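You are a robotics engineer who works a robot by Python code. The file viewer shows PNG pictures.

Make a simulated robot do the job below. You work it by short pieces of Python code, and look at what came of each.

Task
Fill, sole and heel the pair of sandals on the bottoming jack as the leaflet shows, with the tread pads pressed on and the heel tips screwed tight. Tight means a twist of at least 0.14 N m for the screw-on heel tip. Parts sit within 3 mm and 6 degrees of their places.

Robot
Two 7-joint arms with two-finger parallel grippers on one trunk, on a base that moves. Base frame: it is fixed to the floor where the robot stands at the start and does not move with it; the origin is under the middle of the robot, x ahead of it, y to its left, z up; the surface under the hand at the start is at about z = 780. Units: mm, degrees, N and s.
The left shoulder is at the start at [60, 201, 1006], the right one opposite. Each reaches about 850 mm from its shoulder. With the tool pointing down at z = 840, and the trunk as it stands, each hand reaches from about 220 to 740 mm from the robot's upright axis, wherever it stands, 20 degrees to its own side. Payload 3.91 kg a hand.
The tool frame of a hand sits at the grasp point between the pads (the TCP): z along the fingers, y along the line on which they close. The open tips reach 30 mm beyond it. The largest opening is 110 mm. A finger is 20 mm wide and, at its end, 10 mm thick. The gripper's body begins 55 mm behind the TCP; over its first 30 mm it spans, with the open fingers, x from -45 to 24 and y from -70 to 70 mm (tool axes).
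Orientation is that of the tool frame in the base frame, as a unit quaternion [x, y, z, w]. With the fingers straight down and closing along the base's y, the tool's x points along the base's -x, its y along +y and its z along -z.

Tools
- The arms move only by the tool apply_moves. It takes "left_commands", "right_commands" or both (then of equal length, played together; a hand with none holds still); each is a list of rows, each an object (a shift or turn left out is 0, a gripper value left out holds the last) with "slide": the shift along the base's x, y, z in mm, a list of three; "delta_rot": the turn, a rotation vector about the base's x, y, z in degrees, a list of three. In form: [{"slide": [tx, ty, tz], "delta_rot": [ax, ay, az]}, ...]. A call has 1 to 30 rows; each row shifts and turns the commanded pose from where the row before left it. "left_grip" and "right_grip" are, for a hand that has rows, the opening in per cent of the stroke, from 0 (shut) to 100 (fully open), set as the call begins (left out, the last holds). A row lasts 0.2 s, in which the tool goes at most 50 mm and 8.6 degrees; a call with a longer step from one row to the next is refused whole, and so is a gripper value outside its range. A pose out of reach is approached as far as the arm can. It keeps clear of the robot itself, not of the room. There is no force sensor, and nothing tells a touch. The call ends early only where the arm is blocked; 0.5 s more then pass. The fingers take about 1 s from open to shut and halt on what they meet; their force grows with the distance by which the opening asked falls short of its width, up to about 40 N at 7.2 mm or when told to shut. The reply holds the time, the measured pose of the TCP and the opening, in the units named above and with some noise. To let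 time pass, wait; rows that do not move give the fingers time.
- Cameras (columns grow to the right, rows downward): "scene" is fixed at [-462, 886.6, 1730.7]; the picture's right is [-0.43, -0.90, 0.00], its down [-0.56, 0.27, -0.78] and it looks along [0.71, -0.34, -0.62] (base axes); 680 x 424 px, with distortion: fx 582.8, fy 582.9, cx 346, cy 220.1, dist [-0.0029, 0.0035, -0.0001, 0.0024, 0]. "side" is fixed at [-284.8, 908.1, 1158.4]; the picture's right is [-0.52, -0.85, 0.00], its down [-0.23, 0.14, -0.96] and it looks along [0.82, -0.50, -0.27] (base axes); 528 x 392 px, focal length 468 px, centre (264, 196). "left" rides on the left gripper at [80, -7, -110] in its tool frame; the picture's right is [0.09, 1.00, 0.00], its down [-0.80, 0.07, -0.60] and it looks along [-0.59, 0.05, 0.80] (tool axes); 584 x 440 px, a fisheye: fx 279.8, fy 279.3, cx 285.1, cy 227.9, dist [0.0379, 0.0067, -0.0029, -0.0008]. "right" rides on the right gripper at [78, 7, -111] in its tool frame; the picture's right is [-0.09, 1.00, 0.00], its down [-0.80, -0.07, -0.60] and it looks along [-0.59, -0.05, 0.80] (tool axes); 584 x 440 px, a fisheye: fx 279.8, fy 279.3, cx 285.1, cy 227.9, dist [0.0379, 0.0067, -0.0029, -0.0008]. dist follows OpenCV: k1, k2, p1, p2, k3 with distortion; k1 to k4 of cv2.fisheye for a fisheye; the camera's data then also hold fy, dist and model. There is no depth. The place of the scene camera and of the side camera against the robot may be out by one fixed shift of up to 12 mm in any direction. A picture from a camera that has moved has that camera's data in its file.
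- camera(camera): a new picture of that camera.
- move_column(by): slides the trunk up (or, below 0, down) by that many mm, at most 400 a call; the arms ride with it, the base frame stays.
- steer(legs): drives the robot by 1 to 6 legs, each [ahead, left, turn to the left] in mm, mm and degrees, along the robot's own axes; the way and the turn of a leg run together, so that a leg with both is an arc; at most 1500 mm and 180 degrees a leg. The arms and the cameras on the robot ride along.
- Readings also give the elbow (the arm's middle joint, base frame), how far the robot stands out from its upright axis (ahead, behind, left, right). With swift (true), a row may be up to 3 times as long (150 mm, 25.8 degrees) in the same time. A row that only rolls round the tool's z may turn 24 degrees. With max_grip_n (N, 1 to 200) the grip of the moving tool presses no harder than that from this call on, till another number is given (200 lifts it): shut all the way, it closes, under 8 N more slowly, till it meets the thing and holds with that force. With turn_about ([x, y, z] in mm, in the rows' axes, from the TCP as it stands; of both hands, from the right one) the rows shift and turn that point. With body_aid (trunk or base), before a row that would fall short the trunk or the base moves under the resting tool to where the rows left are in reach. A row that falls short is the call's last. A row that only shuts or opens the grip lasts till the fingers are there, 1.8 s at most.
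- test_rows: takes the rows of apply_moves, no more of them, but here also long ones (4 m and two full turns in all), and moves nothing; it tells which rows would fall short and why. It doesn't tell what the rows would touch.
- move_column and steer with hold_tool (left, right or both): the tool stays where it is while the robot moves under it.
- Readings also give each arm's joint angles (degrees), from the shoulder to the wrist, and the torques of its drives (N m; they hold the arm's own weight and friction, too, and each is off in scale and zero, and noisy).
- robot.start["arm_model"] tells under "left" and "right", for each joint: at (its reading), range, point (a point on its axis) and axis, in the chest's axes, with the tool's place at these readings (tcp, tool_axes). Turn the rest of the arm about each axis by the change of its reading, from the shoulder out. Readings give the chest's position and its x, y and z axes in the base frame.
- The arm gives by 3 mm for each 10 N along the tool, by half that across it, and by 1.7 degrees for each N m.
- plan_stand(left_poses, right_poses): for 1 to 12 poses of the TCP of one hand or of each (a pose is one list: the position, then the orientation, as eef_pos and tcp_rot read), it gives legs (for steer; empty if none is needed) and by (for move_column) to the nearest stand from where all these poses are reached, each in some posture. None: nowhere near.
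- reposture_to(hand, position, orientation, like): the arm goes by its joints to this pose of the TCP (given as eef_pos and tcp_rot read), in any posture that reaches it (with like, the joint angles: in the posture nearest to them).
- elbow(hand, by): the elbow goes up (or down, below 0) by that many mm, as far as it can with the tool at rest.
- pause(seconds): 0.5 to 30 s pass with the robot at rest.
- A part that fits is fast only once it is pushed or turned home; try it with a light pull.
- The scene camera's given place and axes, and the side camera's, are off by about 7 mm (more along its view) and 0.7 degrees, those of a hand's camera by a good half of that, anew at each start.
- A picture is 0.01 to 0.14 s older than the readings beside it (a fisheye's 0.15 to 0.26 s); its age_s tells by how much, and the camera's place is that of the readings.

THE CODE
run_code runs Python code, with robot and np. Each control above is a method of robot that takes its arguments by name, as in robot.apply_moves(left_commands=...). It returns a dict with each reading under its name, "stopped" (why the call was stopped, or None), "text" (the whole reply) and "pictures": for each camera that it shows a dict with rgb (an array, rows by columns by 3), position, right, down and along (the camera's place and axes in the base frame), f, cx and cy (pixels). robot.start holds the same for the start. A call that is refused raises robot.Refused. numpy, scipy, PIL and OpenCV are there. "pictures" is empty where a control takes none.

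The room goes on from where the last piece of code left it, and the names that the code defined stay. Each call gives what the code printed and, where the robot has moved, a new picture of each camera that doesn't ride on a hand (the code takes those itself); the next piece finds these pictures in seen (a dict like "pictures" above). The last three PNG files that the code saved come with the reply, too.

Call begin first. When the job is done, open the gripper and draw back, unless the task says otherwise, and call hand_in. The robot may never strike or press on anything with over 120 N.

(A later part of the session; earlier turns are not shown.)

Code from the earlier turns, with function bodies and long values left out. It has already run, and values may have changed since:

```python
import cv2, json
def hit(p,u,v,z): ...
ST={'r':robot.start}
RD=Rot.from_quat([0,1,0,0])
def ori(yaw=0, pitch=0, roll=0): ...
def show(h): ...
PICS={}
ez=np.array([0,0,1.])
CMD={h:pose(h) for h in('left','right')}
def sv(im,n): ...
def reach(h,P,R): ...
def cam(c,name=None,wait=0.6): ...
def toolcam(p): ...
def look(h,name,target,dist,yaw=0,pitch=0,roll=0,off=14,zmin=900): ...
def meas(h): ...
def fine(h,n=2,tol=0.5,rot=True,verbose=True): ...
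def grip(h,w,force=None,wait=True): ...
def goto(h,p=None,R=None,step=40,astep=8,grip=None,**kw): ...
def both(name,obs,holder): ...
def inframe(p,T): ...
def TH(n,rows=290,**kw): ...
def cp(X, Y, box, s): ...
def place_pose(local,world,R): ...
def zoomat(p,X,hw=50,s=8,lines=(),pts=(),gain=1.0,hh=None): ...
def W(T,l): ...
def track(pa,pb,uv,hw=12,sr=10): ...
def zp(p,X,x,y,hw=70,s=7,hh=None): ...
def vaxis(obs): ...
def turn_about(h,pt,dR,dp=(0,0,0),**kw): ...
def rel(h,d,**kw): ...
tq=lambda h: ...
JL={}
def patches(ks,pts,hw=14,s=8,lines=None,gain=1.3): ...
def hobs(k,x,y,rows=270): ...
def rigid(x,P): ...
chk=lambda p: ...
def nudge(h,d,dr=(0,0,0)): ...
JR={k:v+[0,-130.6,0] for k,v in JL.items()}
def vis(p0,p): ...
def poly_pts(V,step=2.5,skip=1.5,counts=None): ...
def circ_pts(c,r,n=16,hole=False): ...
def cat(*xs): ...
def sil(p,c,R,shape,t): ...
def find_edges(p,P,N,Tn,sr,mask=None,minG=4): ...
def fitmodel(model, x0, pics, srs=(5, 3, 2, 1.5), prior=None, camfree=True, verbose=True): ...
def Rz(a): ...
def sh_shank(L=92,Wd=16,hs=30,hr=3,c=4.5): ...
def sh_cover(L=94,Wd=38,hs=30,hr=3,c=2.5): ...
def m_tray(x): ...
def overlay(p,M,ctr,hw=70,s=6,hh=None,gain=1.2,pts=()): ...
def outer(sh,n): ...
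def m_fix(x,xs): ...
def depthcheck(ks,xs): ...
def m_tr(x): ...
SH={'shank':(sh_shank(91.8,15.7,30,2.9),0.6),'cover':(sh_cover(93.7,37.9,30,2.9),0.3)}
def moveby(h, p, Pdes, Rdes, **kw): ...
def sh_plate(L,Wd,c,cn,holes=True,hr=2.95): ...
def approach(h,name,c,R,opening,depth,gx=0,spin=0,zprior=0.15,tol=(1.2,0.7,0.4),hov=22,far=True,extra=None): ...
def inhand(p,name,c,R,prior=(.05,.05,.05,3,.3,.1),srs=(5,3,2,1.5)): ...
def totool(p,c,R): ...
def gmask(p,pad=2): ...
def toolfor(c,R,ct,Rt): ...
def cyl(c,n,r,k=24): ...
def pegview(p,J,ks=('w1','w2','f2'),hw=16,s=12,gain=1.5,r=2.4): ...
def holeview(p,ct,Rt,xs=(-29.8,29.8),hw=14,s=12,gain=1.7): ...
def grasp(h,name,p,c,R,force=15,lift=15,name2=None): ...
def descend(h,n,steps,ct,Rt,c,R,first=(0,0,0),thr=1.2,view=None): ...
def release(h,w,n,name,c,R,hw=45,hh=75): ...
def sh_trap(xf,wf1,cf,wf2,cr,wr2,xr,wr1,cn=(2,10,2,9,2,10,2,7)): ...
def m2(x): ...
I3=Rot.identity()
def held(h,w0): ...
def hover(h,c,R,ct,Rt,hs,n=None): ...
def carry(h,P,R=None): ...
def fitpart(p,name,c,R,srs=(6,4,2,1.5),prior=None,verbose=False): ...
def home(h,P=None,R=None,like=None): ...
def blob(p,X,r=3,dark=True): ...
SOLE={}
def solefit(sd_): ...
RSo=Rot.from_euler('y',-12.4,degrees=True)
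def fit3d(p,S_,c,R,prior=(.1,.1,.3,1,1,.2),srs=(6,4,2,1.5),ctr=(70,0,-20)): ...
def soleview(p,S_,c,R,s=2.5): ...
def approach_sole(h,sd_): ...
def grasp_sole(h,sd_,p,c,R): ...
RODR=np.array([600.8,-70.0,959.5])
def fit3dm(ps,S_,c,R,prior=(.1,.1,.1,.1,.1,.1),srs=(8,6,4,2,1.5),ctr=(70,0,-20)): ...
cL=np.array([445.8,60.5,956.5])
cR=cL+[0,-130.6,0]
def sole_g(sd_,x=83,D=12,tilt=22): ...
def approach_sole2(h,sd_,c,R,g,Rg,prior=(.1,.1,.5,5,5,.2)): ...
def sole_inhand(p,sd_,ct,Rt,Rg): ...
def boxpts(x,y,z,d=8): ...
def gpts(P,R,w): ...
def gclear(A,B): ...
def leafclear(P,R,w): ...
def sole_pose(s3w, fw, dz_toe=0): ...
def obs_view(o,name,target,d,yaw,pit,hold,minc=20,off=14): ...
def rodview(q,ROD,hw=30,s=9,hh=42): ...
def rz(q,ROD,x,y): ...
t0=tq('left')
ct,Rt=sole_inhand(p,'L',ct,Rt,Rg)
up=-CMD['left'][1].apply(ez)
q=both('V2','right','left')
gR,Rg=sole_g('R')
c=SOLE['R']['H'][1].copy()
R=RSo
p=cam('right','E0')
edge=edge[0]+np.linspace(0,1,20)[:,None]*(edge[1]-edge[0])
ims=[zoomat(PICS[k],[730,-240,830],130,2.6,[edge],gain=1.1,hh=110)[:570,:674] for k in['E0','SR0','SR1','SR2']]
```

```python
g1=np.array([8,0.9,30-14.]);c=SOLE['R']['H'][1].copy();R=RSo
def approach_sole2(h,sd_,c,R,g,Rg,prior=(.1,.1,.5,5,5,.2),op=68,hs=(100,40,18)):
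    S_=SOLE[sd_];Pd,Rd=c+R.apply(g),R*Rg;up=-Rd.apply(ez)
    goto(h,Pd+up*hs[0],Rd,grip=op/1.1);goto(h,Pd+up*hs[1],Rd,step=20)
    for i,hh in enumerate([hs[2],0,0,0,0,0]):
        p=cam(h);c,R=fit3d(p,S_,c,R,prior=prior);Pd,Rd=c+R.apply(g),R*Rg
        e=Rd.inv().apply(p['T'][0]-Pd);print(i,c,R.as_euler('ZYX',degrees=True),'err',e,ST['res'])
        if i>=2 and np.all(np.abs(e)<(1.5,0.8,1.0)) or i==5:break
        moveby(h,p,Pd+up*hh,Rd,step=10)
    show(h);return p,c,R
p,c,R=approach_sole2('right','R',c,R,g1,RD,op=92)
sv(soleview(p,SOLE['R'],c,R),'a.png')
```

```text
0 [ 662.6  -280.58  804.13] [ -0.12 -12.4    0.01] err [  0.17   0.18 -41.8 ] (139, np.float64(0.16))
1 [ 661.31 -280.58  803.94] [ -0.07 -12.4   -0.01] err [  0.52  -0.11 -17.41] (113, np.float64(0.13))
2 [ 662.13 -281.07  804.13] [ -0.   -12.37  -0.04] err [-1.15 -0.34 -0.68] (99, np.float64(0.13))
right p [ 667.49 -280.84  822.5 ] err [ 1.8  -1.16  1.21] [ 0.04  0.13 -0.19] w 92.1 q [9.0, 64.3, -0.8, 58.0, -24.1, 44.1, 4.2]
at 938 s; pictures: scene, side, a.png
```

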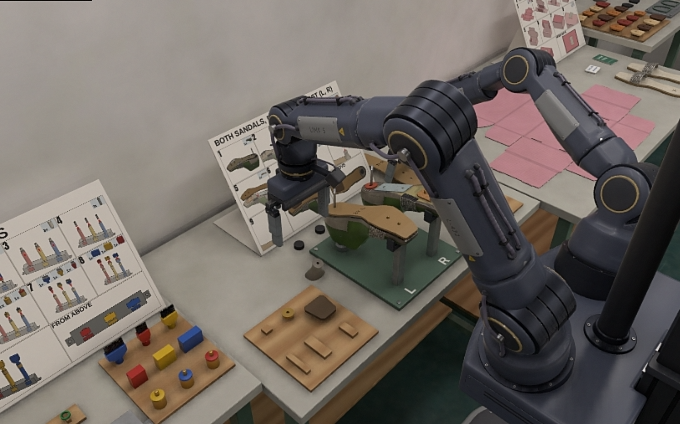

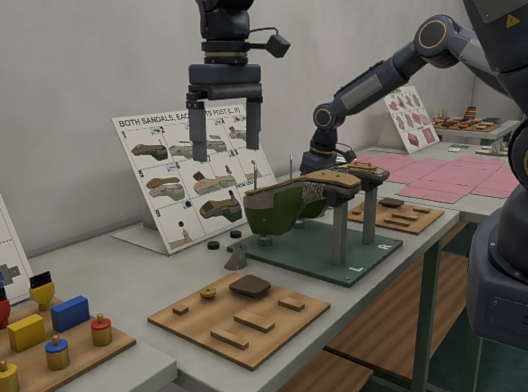

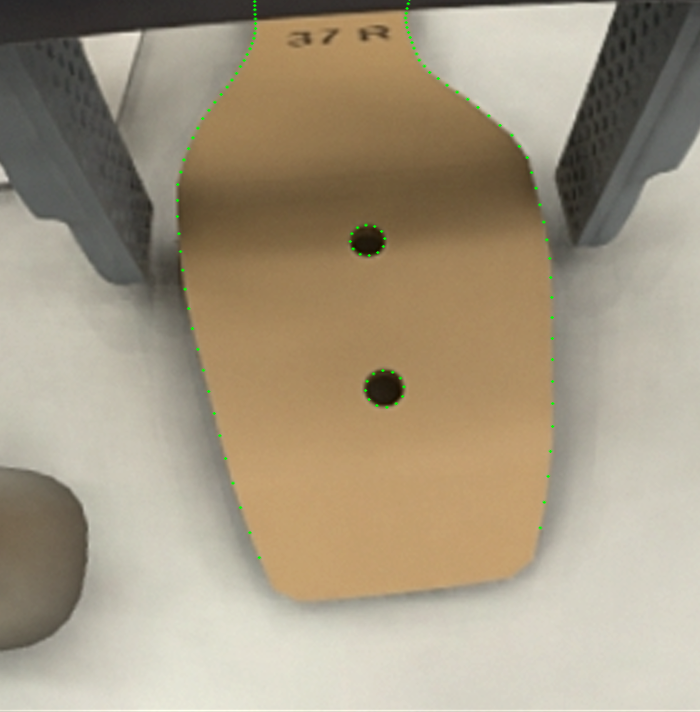

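```python
print('toe',hit(p,430-400/2.5,285-592/2.5,787))
q=PICS['W0'];print('tray corner',hit(q,*zp(q,[520,-70,930],691,286,170,2.6,150)[1:],789),hit(q,*zp(q,[520,-70,930],878,252,170,2.6,150)[1:],789))
ct,Rt=totool(p,c,R);w=grip('right',0,force=20);rel('right',[0,0,4],step=2);p=cam('right');ct,Rt=sole_inhand(p,'R',ct,Rt,RD);ST['w0']=p['w']
rel('right',[-10,-25,0],step=6);held('right',ST['w0']);rel('right',[-25,0,0],step=6);p=cam('right');ct,Rt=sole_inhand(p,'R',ct,Rt,RD)
sv(soleview(toolcam(p),SOLE['R'],ct,Rt),'a.png')
```

```text
toe [ 599.14 -280.18  787.  ]
tray corner [ 548.8 -203.7  789. ] [ 547.72 -320.86  789.  ]
w 74.5 ct [ 8.31 -1.07 16.28] rot [ 0.15  0.08 -0.37] (83, np.float64(0.11)) s3 [-147.54    0.01   69.51]
w 74.5 ct [ 8.32 -1.07 16.27] rot [ 0.18  0.09 -0.36] (83, np.float64(0.08)) s3 [-147.52   -0.05   69.51]
at 944 s; pictures: scene, side, a.png
```

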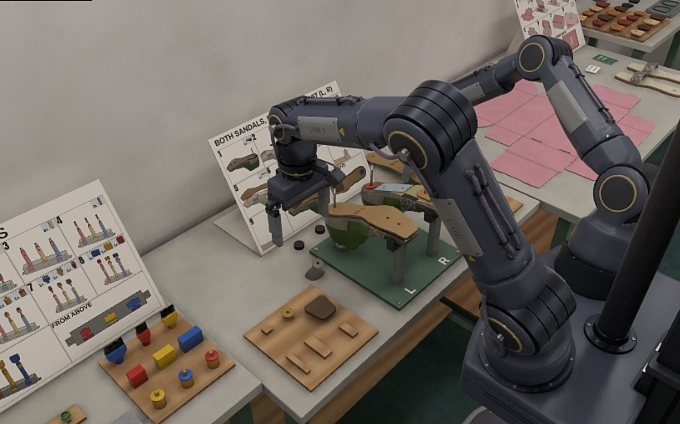

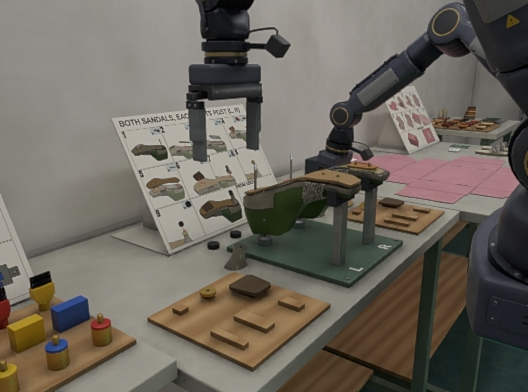

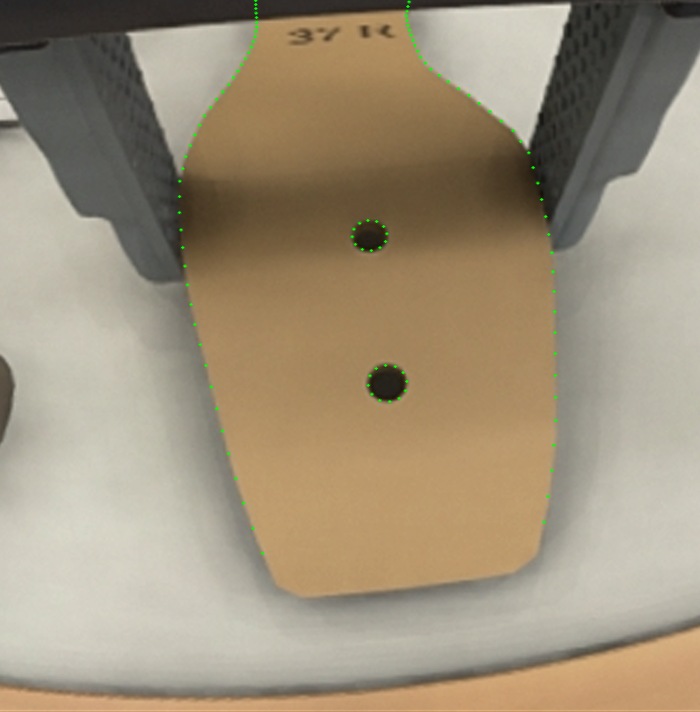

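```python
rel('right',[0,0,55],step=8);held('right',ST['w0'])
cH,RH=sole_pose(RODR+[0,0,14],JR['f2']);Pd,Rd=toolfor(cH,RH,ct,Rt);print(cH,Pd)
for P_ in ([560,-300,945],[Pd[0],-230,Pd[2]],Pd):
    goto('right',P_,Rd,step=11,astep=2);held('right',ST['w0']);p=cam('right');ct,Rt=sole_inhand(p,'R',ct,Rt,RD)
print('s3 world',W(p['T'],ct+Rt.apply(SOLE['R']['h'][2])),'s2',W(p['T'],ct));show('right')
q0=obs_view('left','V0',RODR+[0,0,-5],270,-88,54,'right')
q1=obs_view('left','V1',RODR+[0,0,-5],290,-50,50,'right')
sv(np.hstack([rodview(q,RODR) for q in(q0,q1) if q]),'a.png')
sv(np.hstack([q['rgb'][::-1,::-1] for q in(q0,q1) if q]),'b.png')
```

```text
[ 444.67  -70.24 1026.92] [ 452.97  -69.27 1043.21]
w 74.5 ct [ 8.45 -1.08 16.32] rot [ 0.18  0.01 -0.36] (81, np.float64(0.1)) s3 [-147.48   -0.06   69.34]
w 74.5 ct [ 8.47 -1.12 16.29] rot [ 0.13  0.03 -0.4 ] (80, np.float64(0.09)) s3 [-147.43    0.04   69.39]
w 74.5 ct [ 8.36 -1.07 16.22] rot [ 0.09  0.14 -0.36] (81, np.float64(0.12)) s3 [-147.44    0.02   69.59]
s3 world [602.66 -68.58 974.2 ] s2 [ 446.82  -69.1  1027.46]
right p [ 454.77  -68.09 1043.5 ] err [1.79 1.17 0.29] [0.16 0.02 0.03] w 74.5 q [-19.9, 30.5, 6.9, 93.1, -23.0, 67.1, 37.4]
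V1 skip [ 525.84   30.23 1072.2 ] 0.3956113506468288 every row is in reach 236.86726705363972
at 961 s; pictures: scene, side, a.png, b.png
```

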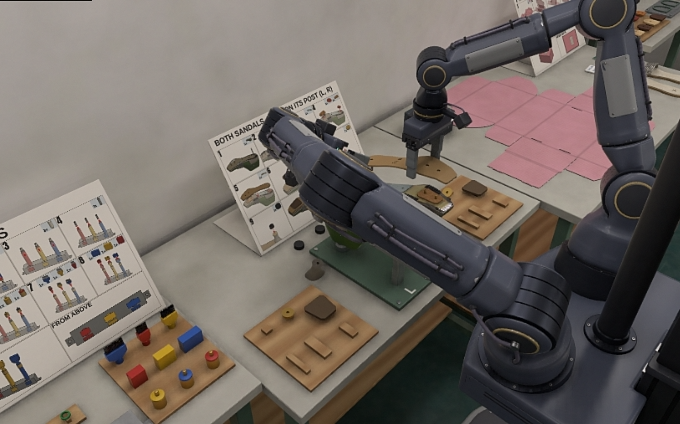

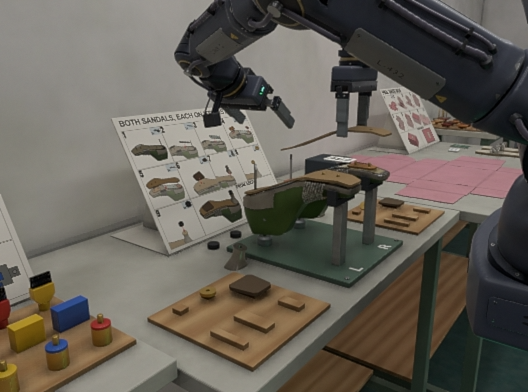

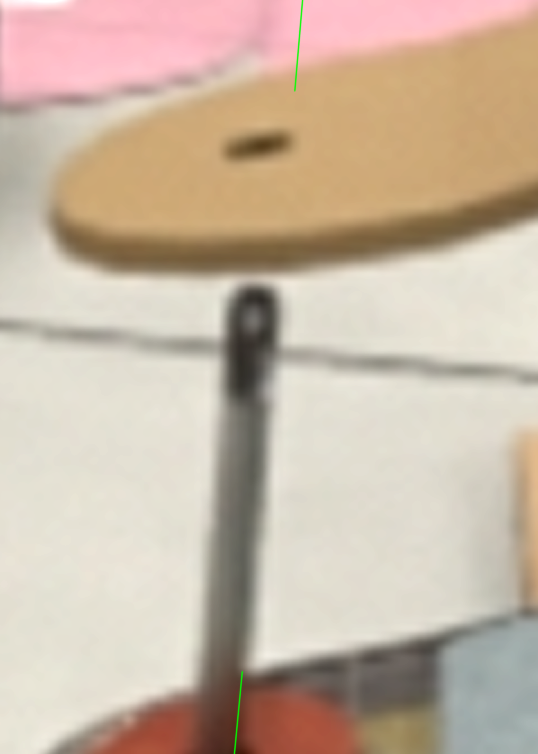

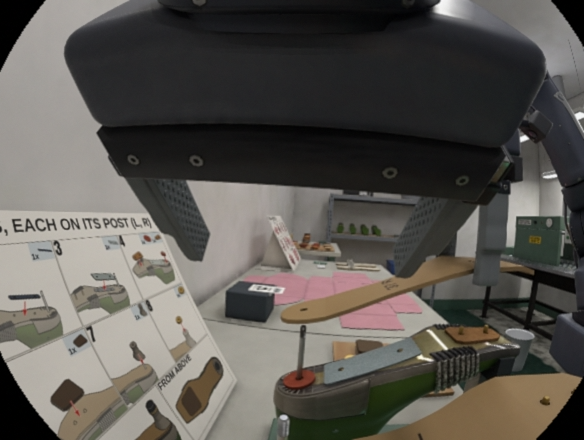

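```python
for yw,d,pt in[(-112,290,52),(-55,350,52),(-60,340,55),(-62,350,55)]:
    q1=obs_view('left','V1',RODR+[0,0,-5],d,yw,pt,'right')
    if q1: print(yw,d);break
sv(np.hstack([rodview(q,RODR) for q in(q0,q1) if q]),'a.png')
```

```text
V1 skip [ 655.61   46.98 1067.77] 65.55403463137678 left hand would fall short: row 1 (row 1: joint 4 at its end (1 is at the shoulder); short by 6.0 mm and 3.0 degrees; no clear posture reaches the last pose from here; it does with the base 100.0 mm ahead and 0.0 to the left; it does with the tool turned by [21.0, -13.0, 17.0] degrees about the base axes; with body_aid the robot looks for a place from which the rows are in reach) 105.55183827848803
-55 350
at 963 s; pictures: scene, side, a.png
```

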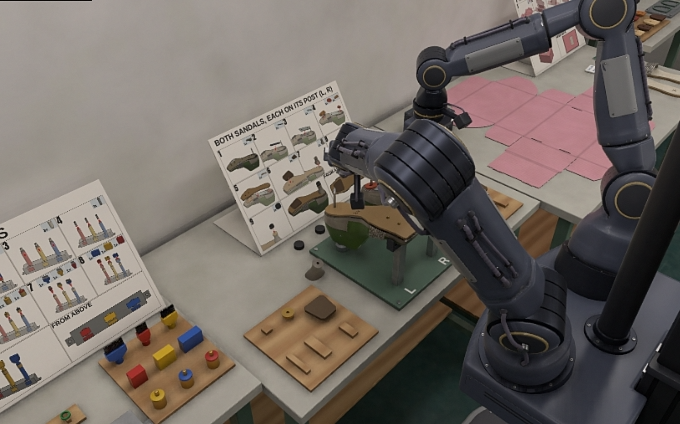

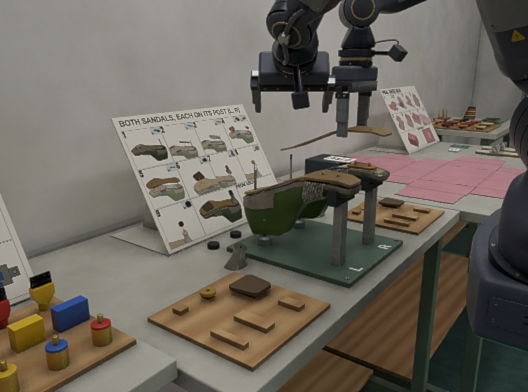

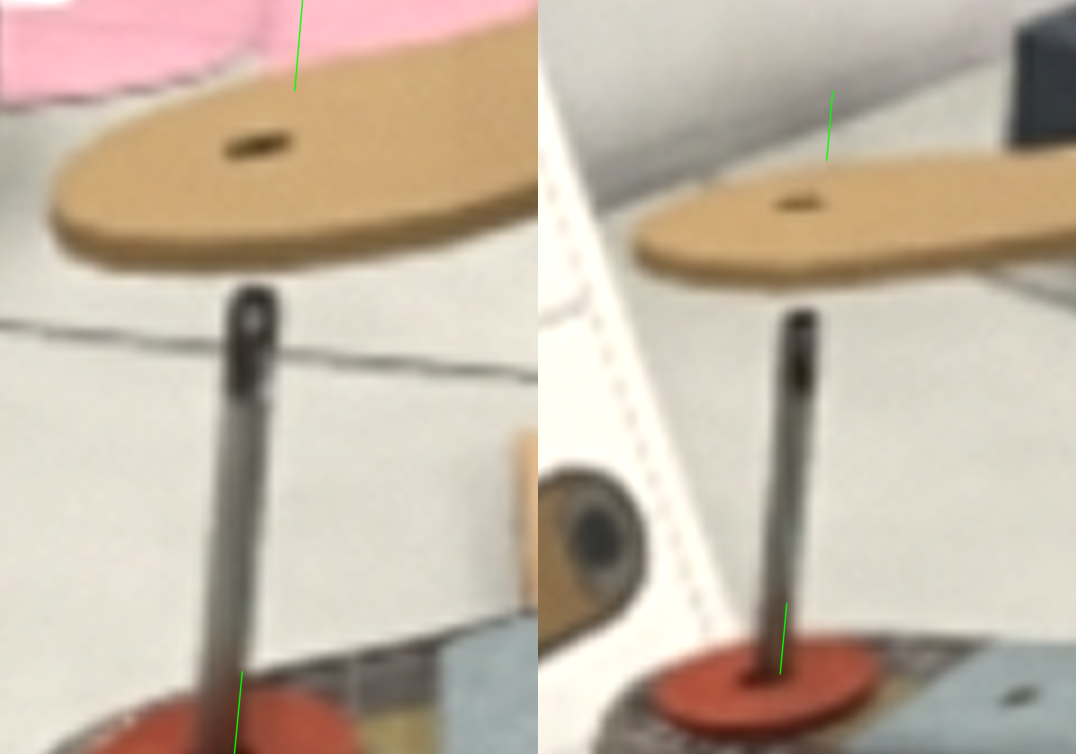

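```python
rel('right',[-0.75,-1.7,-7],step=3)
q1=both('V1','left','right');q0=obs_view('left','V0',RODR+[0,0,-5],270,-88,54,'right')
sv(np.hstack([rodview(q,RODR) for q in(q0,q1) if q]),'a.png')
p=q0['other'];ct,Rt=sole_inhand(p,'R',ct,Rt,RD);print(W(p['T'],ct+Rt.apply(SOLE['R']['h'][2])),W(p['T'],ct))
```

```text
w 74.5 ct [ 8.35 -1.04 16.24] rot [ 0.21  0.17 -0.37] (82, np.float64(0.12)) s3 [-147.43   -0.02   69.7 ]
[602.97 -71.15 968.09] [ 446.97  -71.69 1020.9 ]
at 967 s; pictures: scene, side, a.png
```

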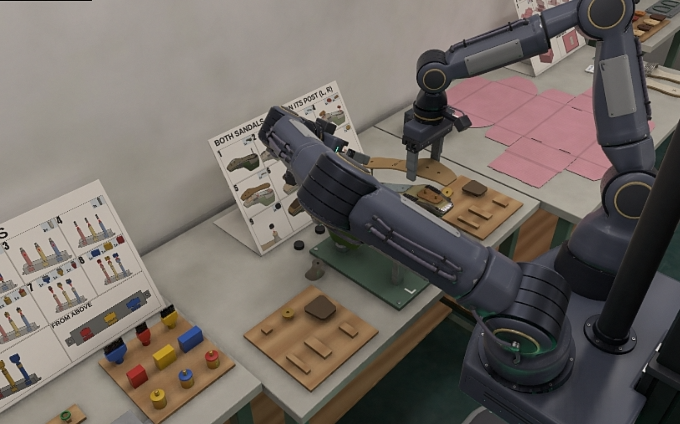

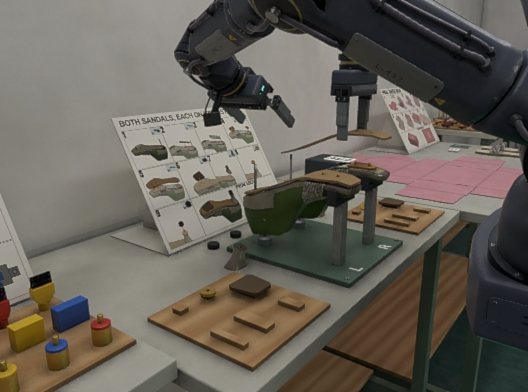

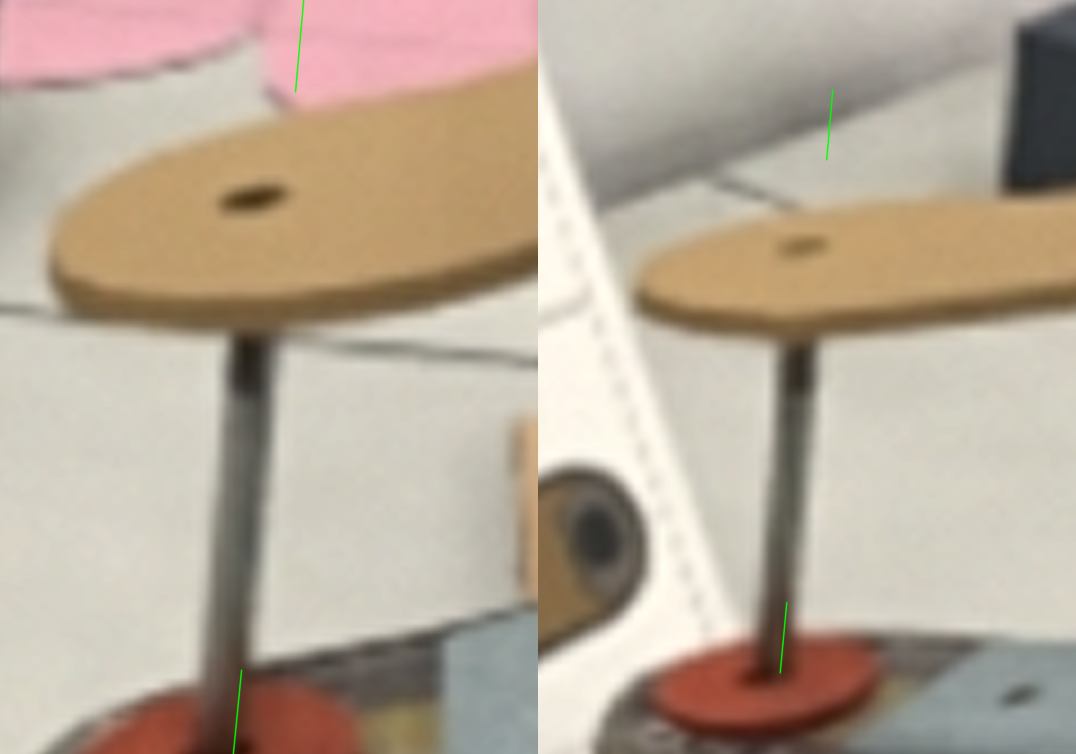

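```python
t0=tq('right');ims=[]
for i,d in enumerate([3.5,3,3,3]):
    rel('right',np.array([0,0,-d])+([-1.0,0.3,0] if i==0 else 0),step=2);q=both('V0','left','right');p=q['other']
    c2,R2=sole_inhand(p,'R',ct,Rt,RD);dt=tq('right')-t0;print(W(p['T'],ct+Rt.apply(SOLE['R']['h'][2])),dt[:6]);ims.append(rodview(q,RODR)[:500,:440])
    if np.degrees((R2*Rt.inv()).magnitude())>0.8 or dt[1]+dt[3]>2: break
sv(np.hstack(ims),'a.png')
```

```text
w 74.5 ct [ 8.35 -1.03 16.23] rot [ 0.25  0.22 -0.4 ] (81, np.float64(0.11)) s3 [-147.38    0.03   69.83]
[602.1  -71.27 963.33] [ 0.    0.06 -0.01  0.01  0.02  0.03]
w 74.5 ct [ 8.35 -1.05 16.24] rot [ 0.16  0.16 -0.38] (83, np.float64(0.13)) s3 [-147.43    0.03   69.68]
[602.81 -70.8  961.26] [-0.12 -0.42  0.05  0.16  0.02  0.06]
w 74.5 ct [ 8.35 -1.06 16.23] rot [ 0.15  0.17 -0.35] (83, np.float64(0.1)) s3 [-147.42   -0.05   69.7 ]
[601.39 -69.73 957.48] [ 0.05  0.12 -0.18  0.21  0.06  0.02]
w 74.5 ct [ 8.34 -1.06 16.26] rot [ 0.16  0.16 -0.37] (82, np.float64(0.11)) s3 [-147.44   -0.02   69.7 ]
[601.05 -70.48 954.79] [ 0.04  0.01 -0.12  0.1  -0.01  0.  ]
at 972 s; pictures: scene, side, a.png
```

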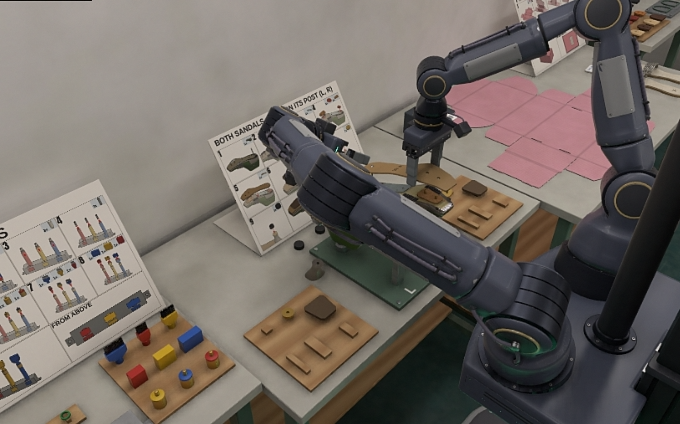

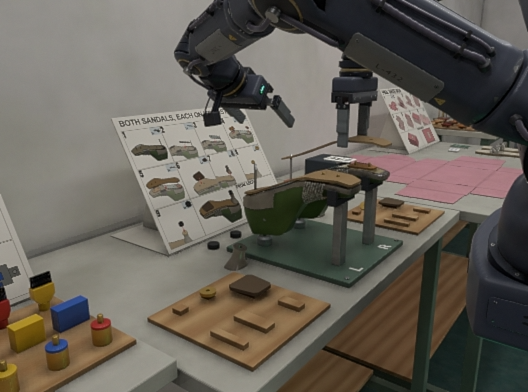

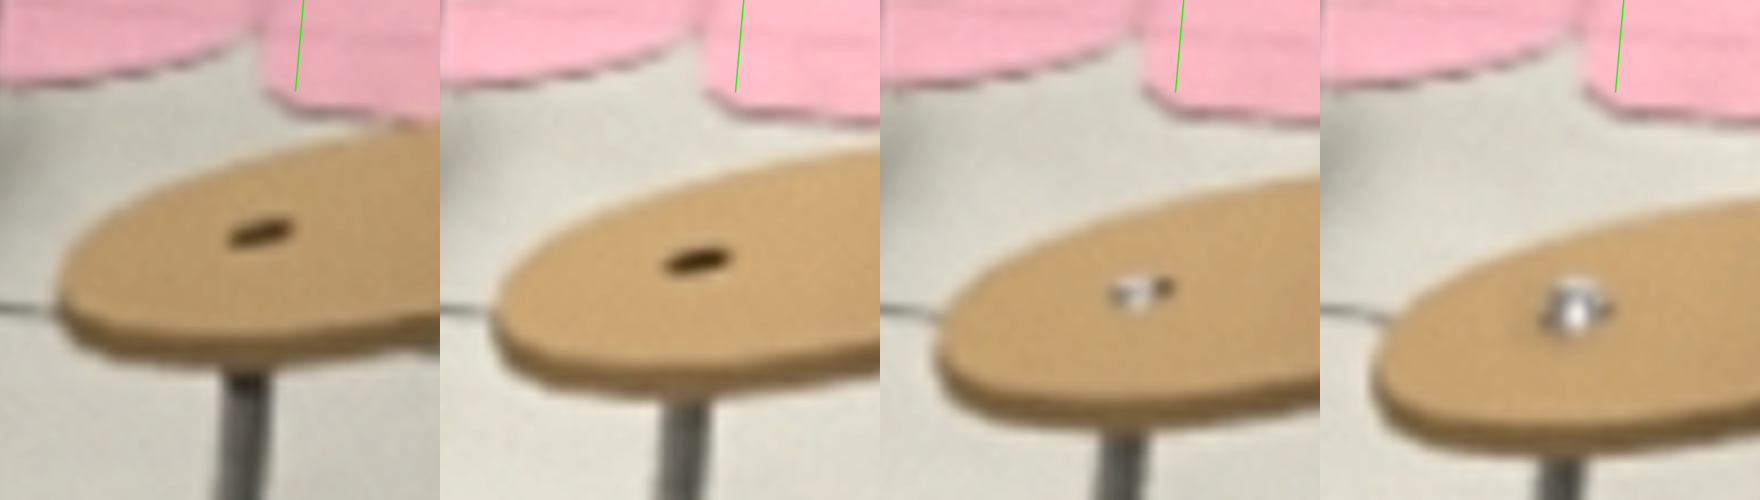

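```python
q=obs_view('left','V2',[500,-70,950],300,-88,60,'right')
t0=tq('right')
for d in [13,14,13.5]:
    rel('right',[0,0,-d],step=4);p=cam('right');ct,Rt=sole_inhand(p,'R',ct,Rt,RD);print(W(p['T'],ct+Rt.apply(SOLE['R']['h'][2])),W(p['T'],ct),(tq('right')-t0)[:6])
q=both('V2','left','right');p=q['other']
sv(zoomat(q,[520,-70,940],130,5,gain=1.3,hh=60),'a.png')
sv(pegview(p,JR,('f2','f1'),20,11),'b.png')
```

```text
w 74.5 ct [ 8.32 -1.05 16.22] rot [ 0.18  0.25 -0.33] (83, np.float64(0.1)) s3 [-147.37   -0.12   69.91]
[601.12 -70.87 941.1 ] [445.41 -71.19 994.75] [-0.06  0.2   0.   -0.5   0.01  0.04]
w 74.5 ct [ 8.32 -1.05 16.23] rot [ 0.17  0.24 -0.34] (83, np.float64(0.09)) s3 [-147.39   -0.09   69.87]
[602.54 -70.53 927.81] [446.69 -70.92 981.07] [-0.16 -0.16  0.    0.08  0.04  0.09]
w 74.5 ct [ 8.37 -1.07 16.17] rot [ 0.13  0.22 -0.29] (83, np.float64(0.12)) s3 [-147.36   -0.19   69.77]
[600.97 -70.01 914.64] [445.15 -70.23 968.  ] [-0.26 -0.31 -0.01  0.07  0.04 -0.01]
at 980 s; pictures: scene, side, a.png, b.png
```

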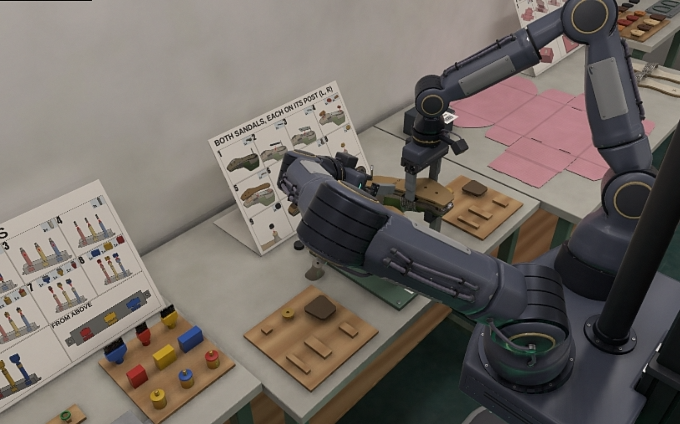

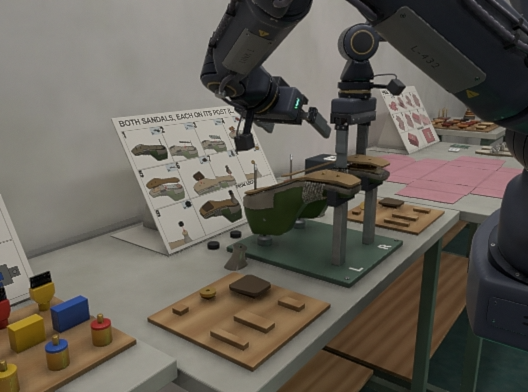

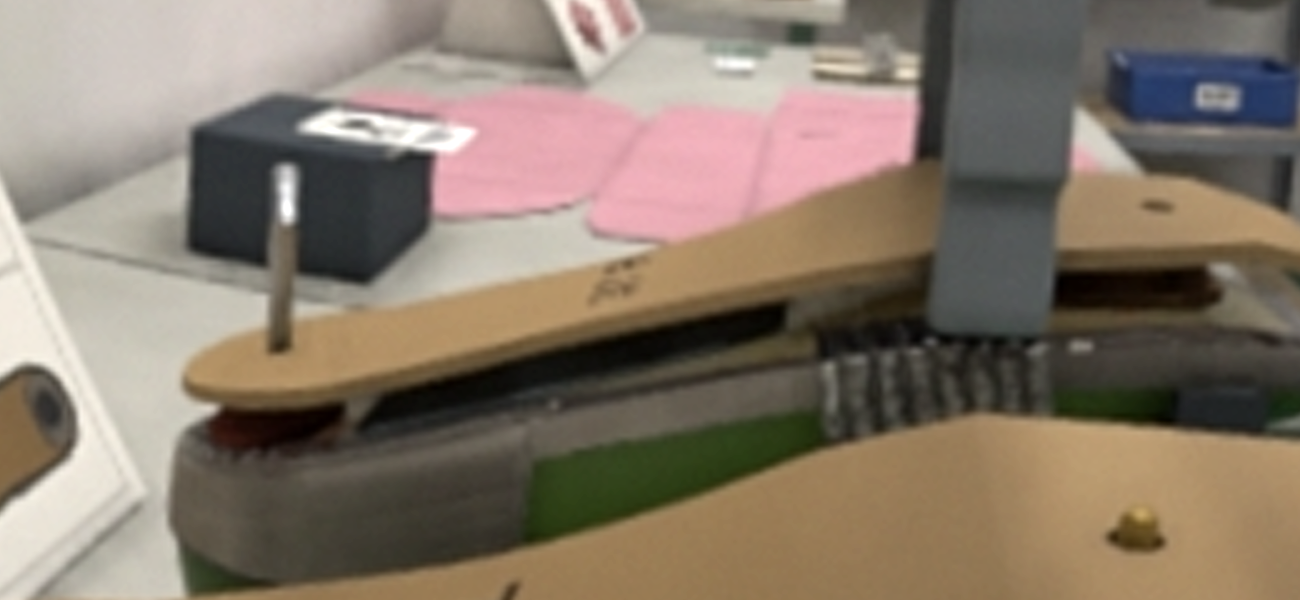

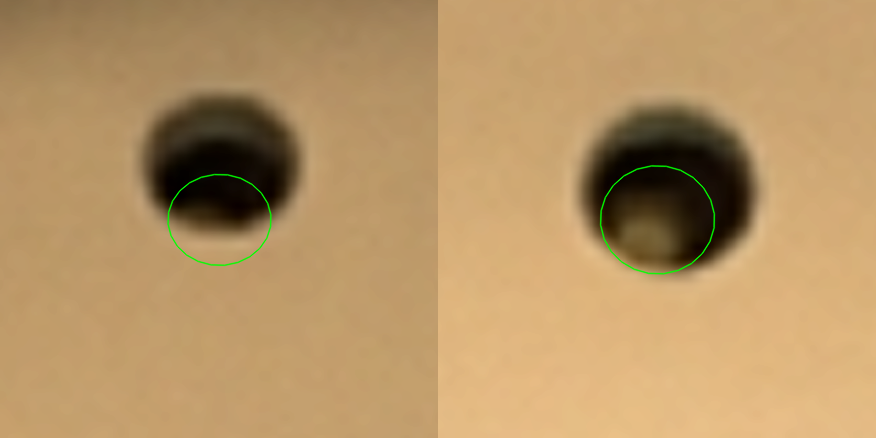

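```python
t0=tq('right');ims=[]
for i,d in enumerate([2.5,1.5,1.5,1.5]):
    rel('right',np.array([0,0,-d])+([0,0.7,0] if i==0 else 0),step=2);q=both('V2','left','right');p=q['other']
    ct,Rt=sole_inhand(p,'R',ct,Rt,RD);dt=tq('right')-t0;print(W(p['T'],ct+Rt.apply(SOLE['R']['h'][2])),W(p['T'],ct),dt[:6])
    ims.append(zoomat(p,JR['f1'],20,10,[cyl(JR['f1'],[0,0,1],2.4)],[],1.6)[:398,:398])
    if dt[1]+dt[3]>1.6: break
sv(zoomat(q,[520,-70,940],130,5,gain=1.3,hh=60),'a.png');sv(np.hstack(ims),'b.png')
```

```text
w 74.5 ct [ 8.36 -1.07 16.17] rot [ 0.09  0.22 -0.28] (80, np.float64(0.11)) s3 [-147.36   -0.19   69.77]
[602.05 -69.64 912.03] [446.28 -69.98 965.48] [-0.25 -0.36  0.19  0.05  0.02  0.02]
w 74.5 ct [ 8.36 -1.06 16.17] rot [ 0.14  0.22 -0.3 ] (80, np.float64(0.11)) s3 [-147.36   -0.17   69.78]
[602.13 -70.38 911.47] [446.31 -70.44 964.8 ] [-0.18 -0.06  0.19  0.24 -0.01  0.05]
w 74.5 ct [ 8.33 -1.05 16.15] rot [ 0.14  0.27 -0.33] (81, np.float64(0.11)) s3 [-147.35   -0.08   69.89]
[601.15 -69.53 908.7 ] [445.35 -70.03 962.09] [-0.22 -0.28  0.18  0.09 -0.05  0.05]
w 74.5 ct [ 8.37 -1.04 16.15] rot [ 0.18  0.25 -0.32] (80, np.float64(0.14)) s3 [-147.32   -0.12   69.83]
[601.83 -69.78 906.67] [446.08 -70.12 960.2 ] [-0.1  -0.51  0.29 -0.07 -0.03  0.04]
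at 984 s; pictures: scene, side, a.png, b.png
```

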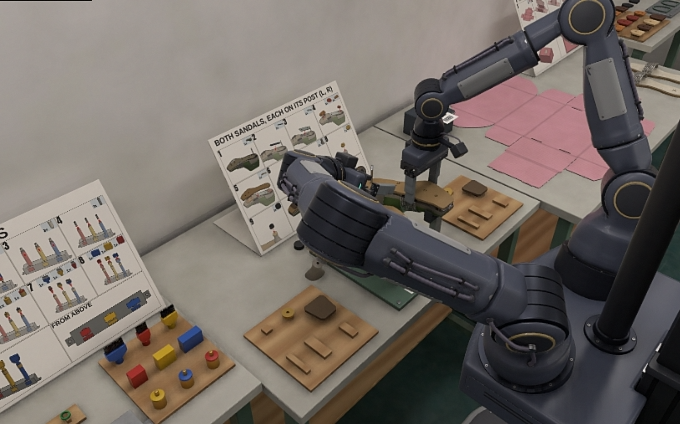

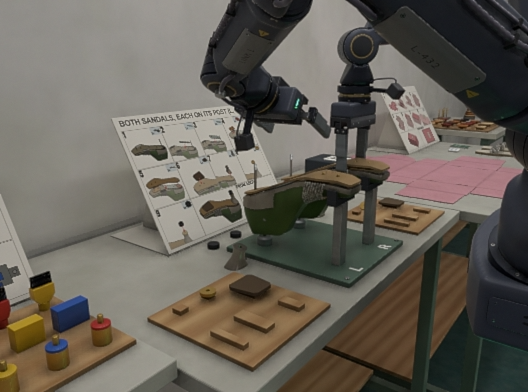

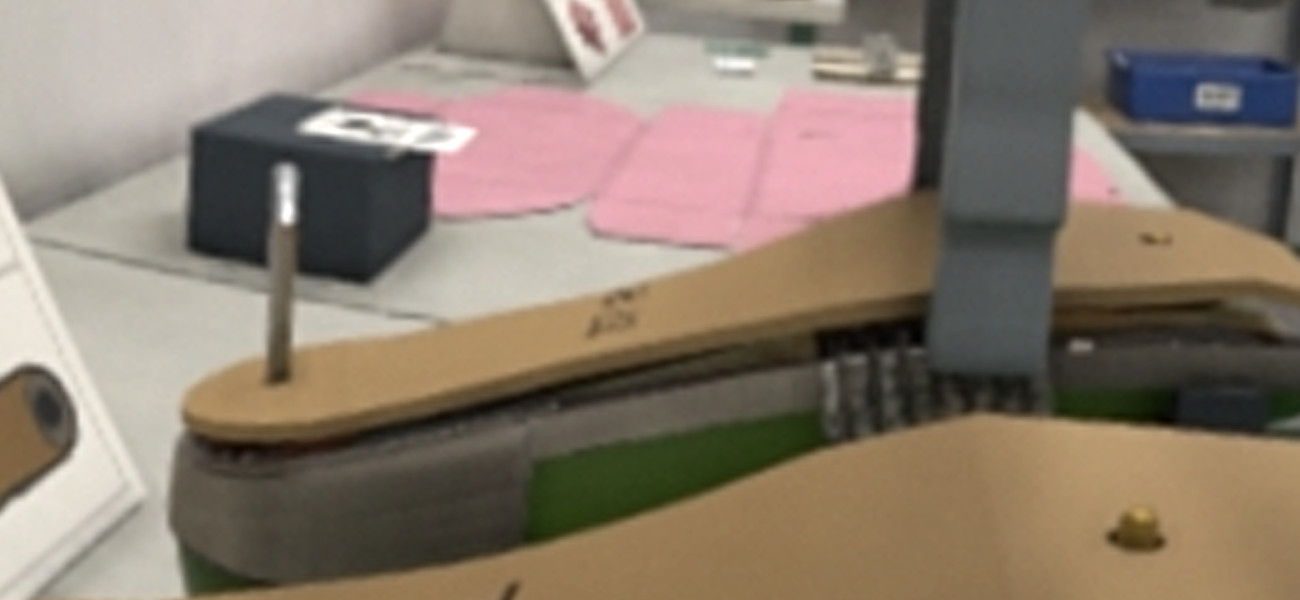

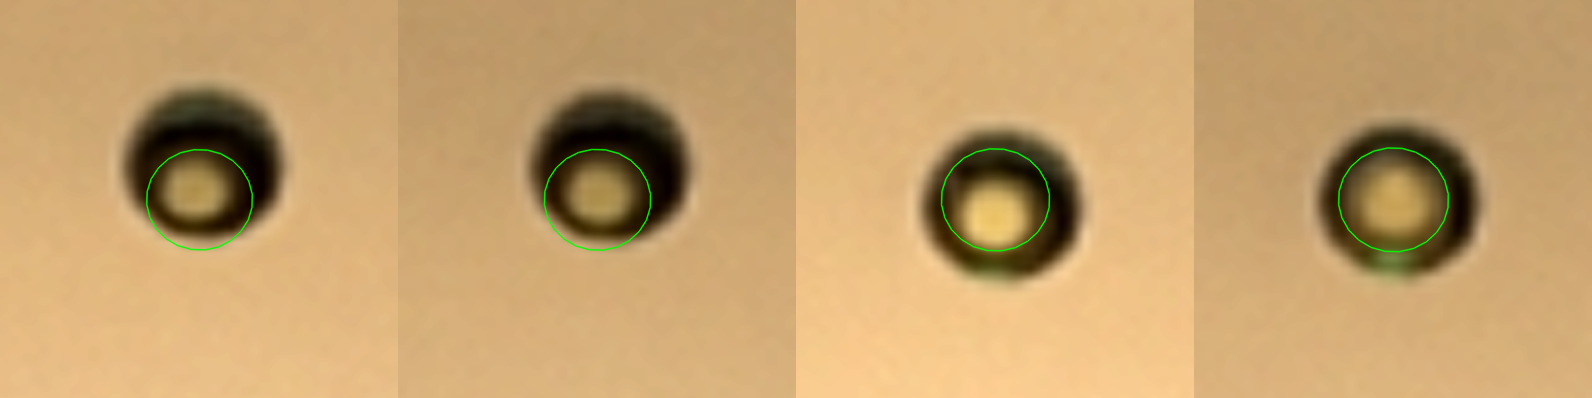

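```python
rel('right',[0,0,-1.5]);p=cam('right');print(W(p['T'],ct),(tq('right')-t0)[:6])
grip('right',92);rel('right',[0,0,6],step=3);rel('right',[0,0,30],step=10)
q=both('V2','left','right');p=q['other']
cRs,R=fit3d(p,SOLE['R'],cR+[0,0,1.3],I3,prior=(.1,.1,.1,.5,.3,.1));print(cRs,R.as_rotvec(degrees=True),ST['res'])
sv(zoomat(q,[520,-70,940],130,5,gain=1.3,hh=60),'a.png');sv(soleview(p,SOLE['R'],cRs,R),'b.png')
print(SH['pad'][1],SH['pad'][0][0].min(0),SH['pad'][0][0].max(0))
```

```text
[445.63 -69.9  958.51] [-0.17 -0.33  0.26  0.16 -0.01  0.05]
[446.39 -69.56 958.73] [-0.16  0.51  0.17] (130, np.float64(0.16))
0.0 [-27.78 -28.51] [27.78 28.51]
at 989 s; pictures: scene, side, a.png, b.png
```

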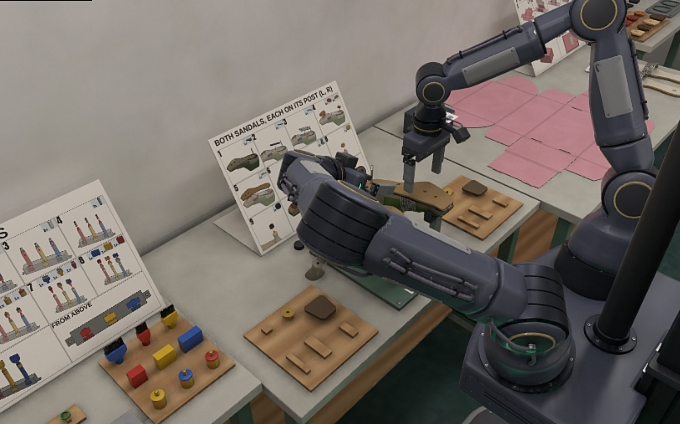

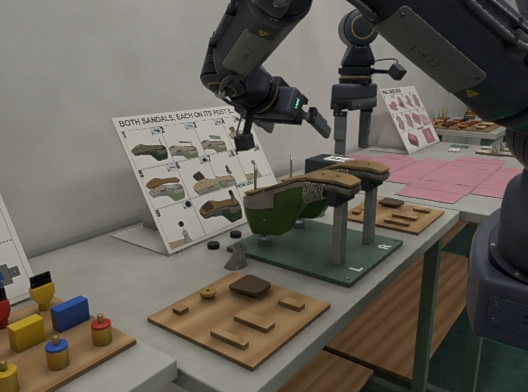

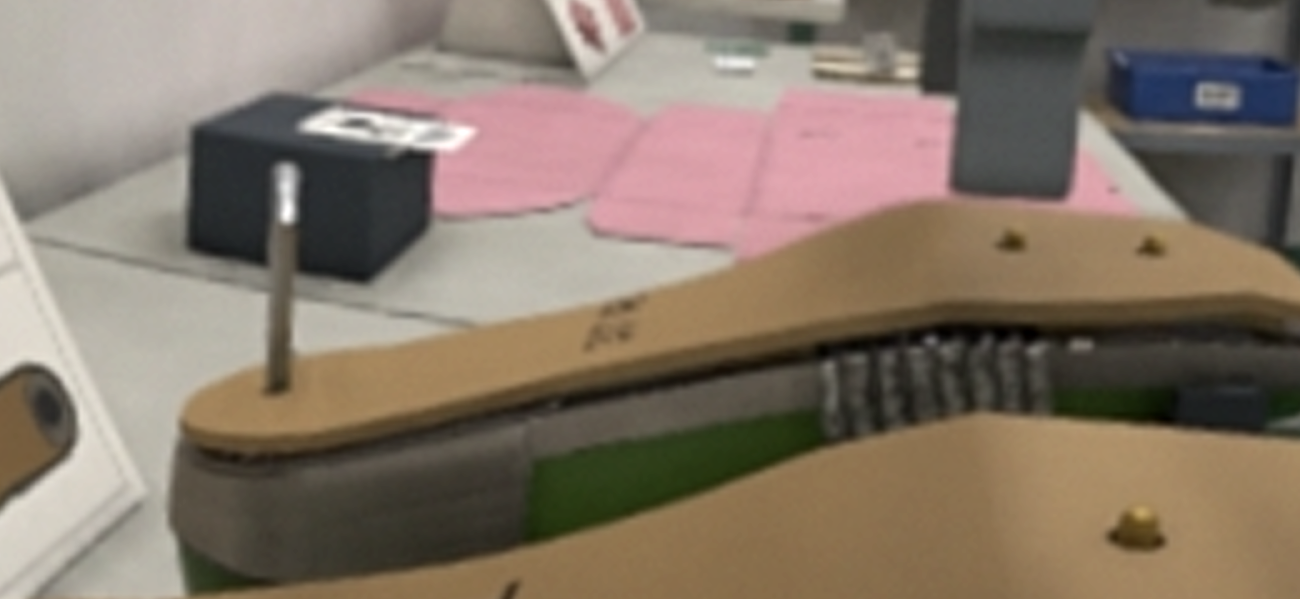

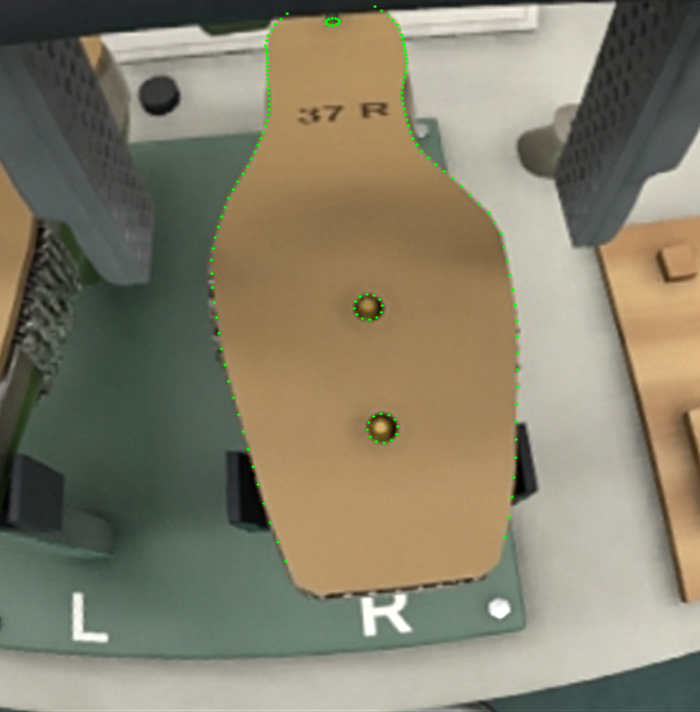

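```python
goto('left',[480,200,1060],ori(0,0));goto('right',[470,-250,1040],ori(0,0))
for h,t,s,nm in(('left',[480,255,802],1,'PL'),('right',[480,-350,802],-1,'PR')):
    look(h,nm+'0',t,200,0,-10,0,off=10,zmin=860)
    look(h,nm+'1',t,210,0,32,0,off=14,zmin=860)
    look(h,nm+'2',t,215,-40 if h=='left' else 35,22,0,off=14,zmin=860)
    goto(h,[480,t[1],960],ori(0,0));show(h)
sv(np.vstack([np.hstack([zoomat(PICS[nm+str(i)],t,90,3.2,gain=1.3,hh=80)[:510,:574] for i in range(3)]) for nm,t in(('PL',[480,255,802]),('PR',[480,-350,802]))]),'a.png')
sv(np.vstack([np.hstack([cv2.resize(PICS[k]['rgb'][:290,100:480][::-1,::-1],None,fx=2.3,fy=2.3,interpolation=cv2.INTER_CUBIC) for k in ks]) for ks in(('leafa','leafb'),('leafc','leafd'))]),'b.png')
```

```text
left p [477.82 253.61 959.7 ] err [-2.18 -1.39 -0.3 ] [0.   0.   0.08] w 109.9 q [21.6, 32.3, 26.4, 98.0, -40.0, 59.9, 24.2]
right p [ 481.37 -349.44  959.5 ] err [ 1.37  0.56 -0.5 ] [ 0.11 -0.02 -0.4 ] w 91.7 q [30.8, 30.6, 22.5, 91.7, -36.1, 60.5, 7.2]
at 1010 s; pictures: scene, side, a.png, b.png
```

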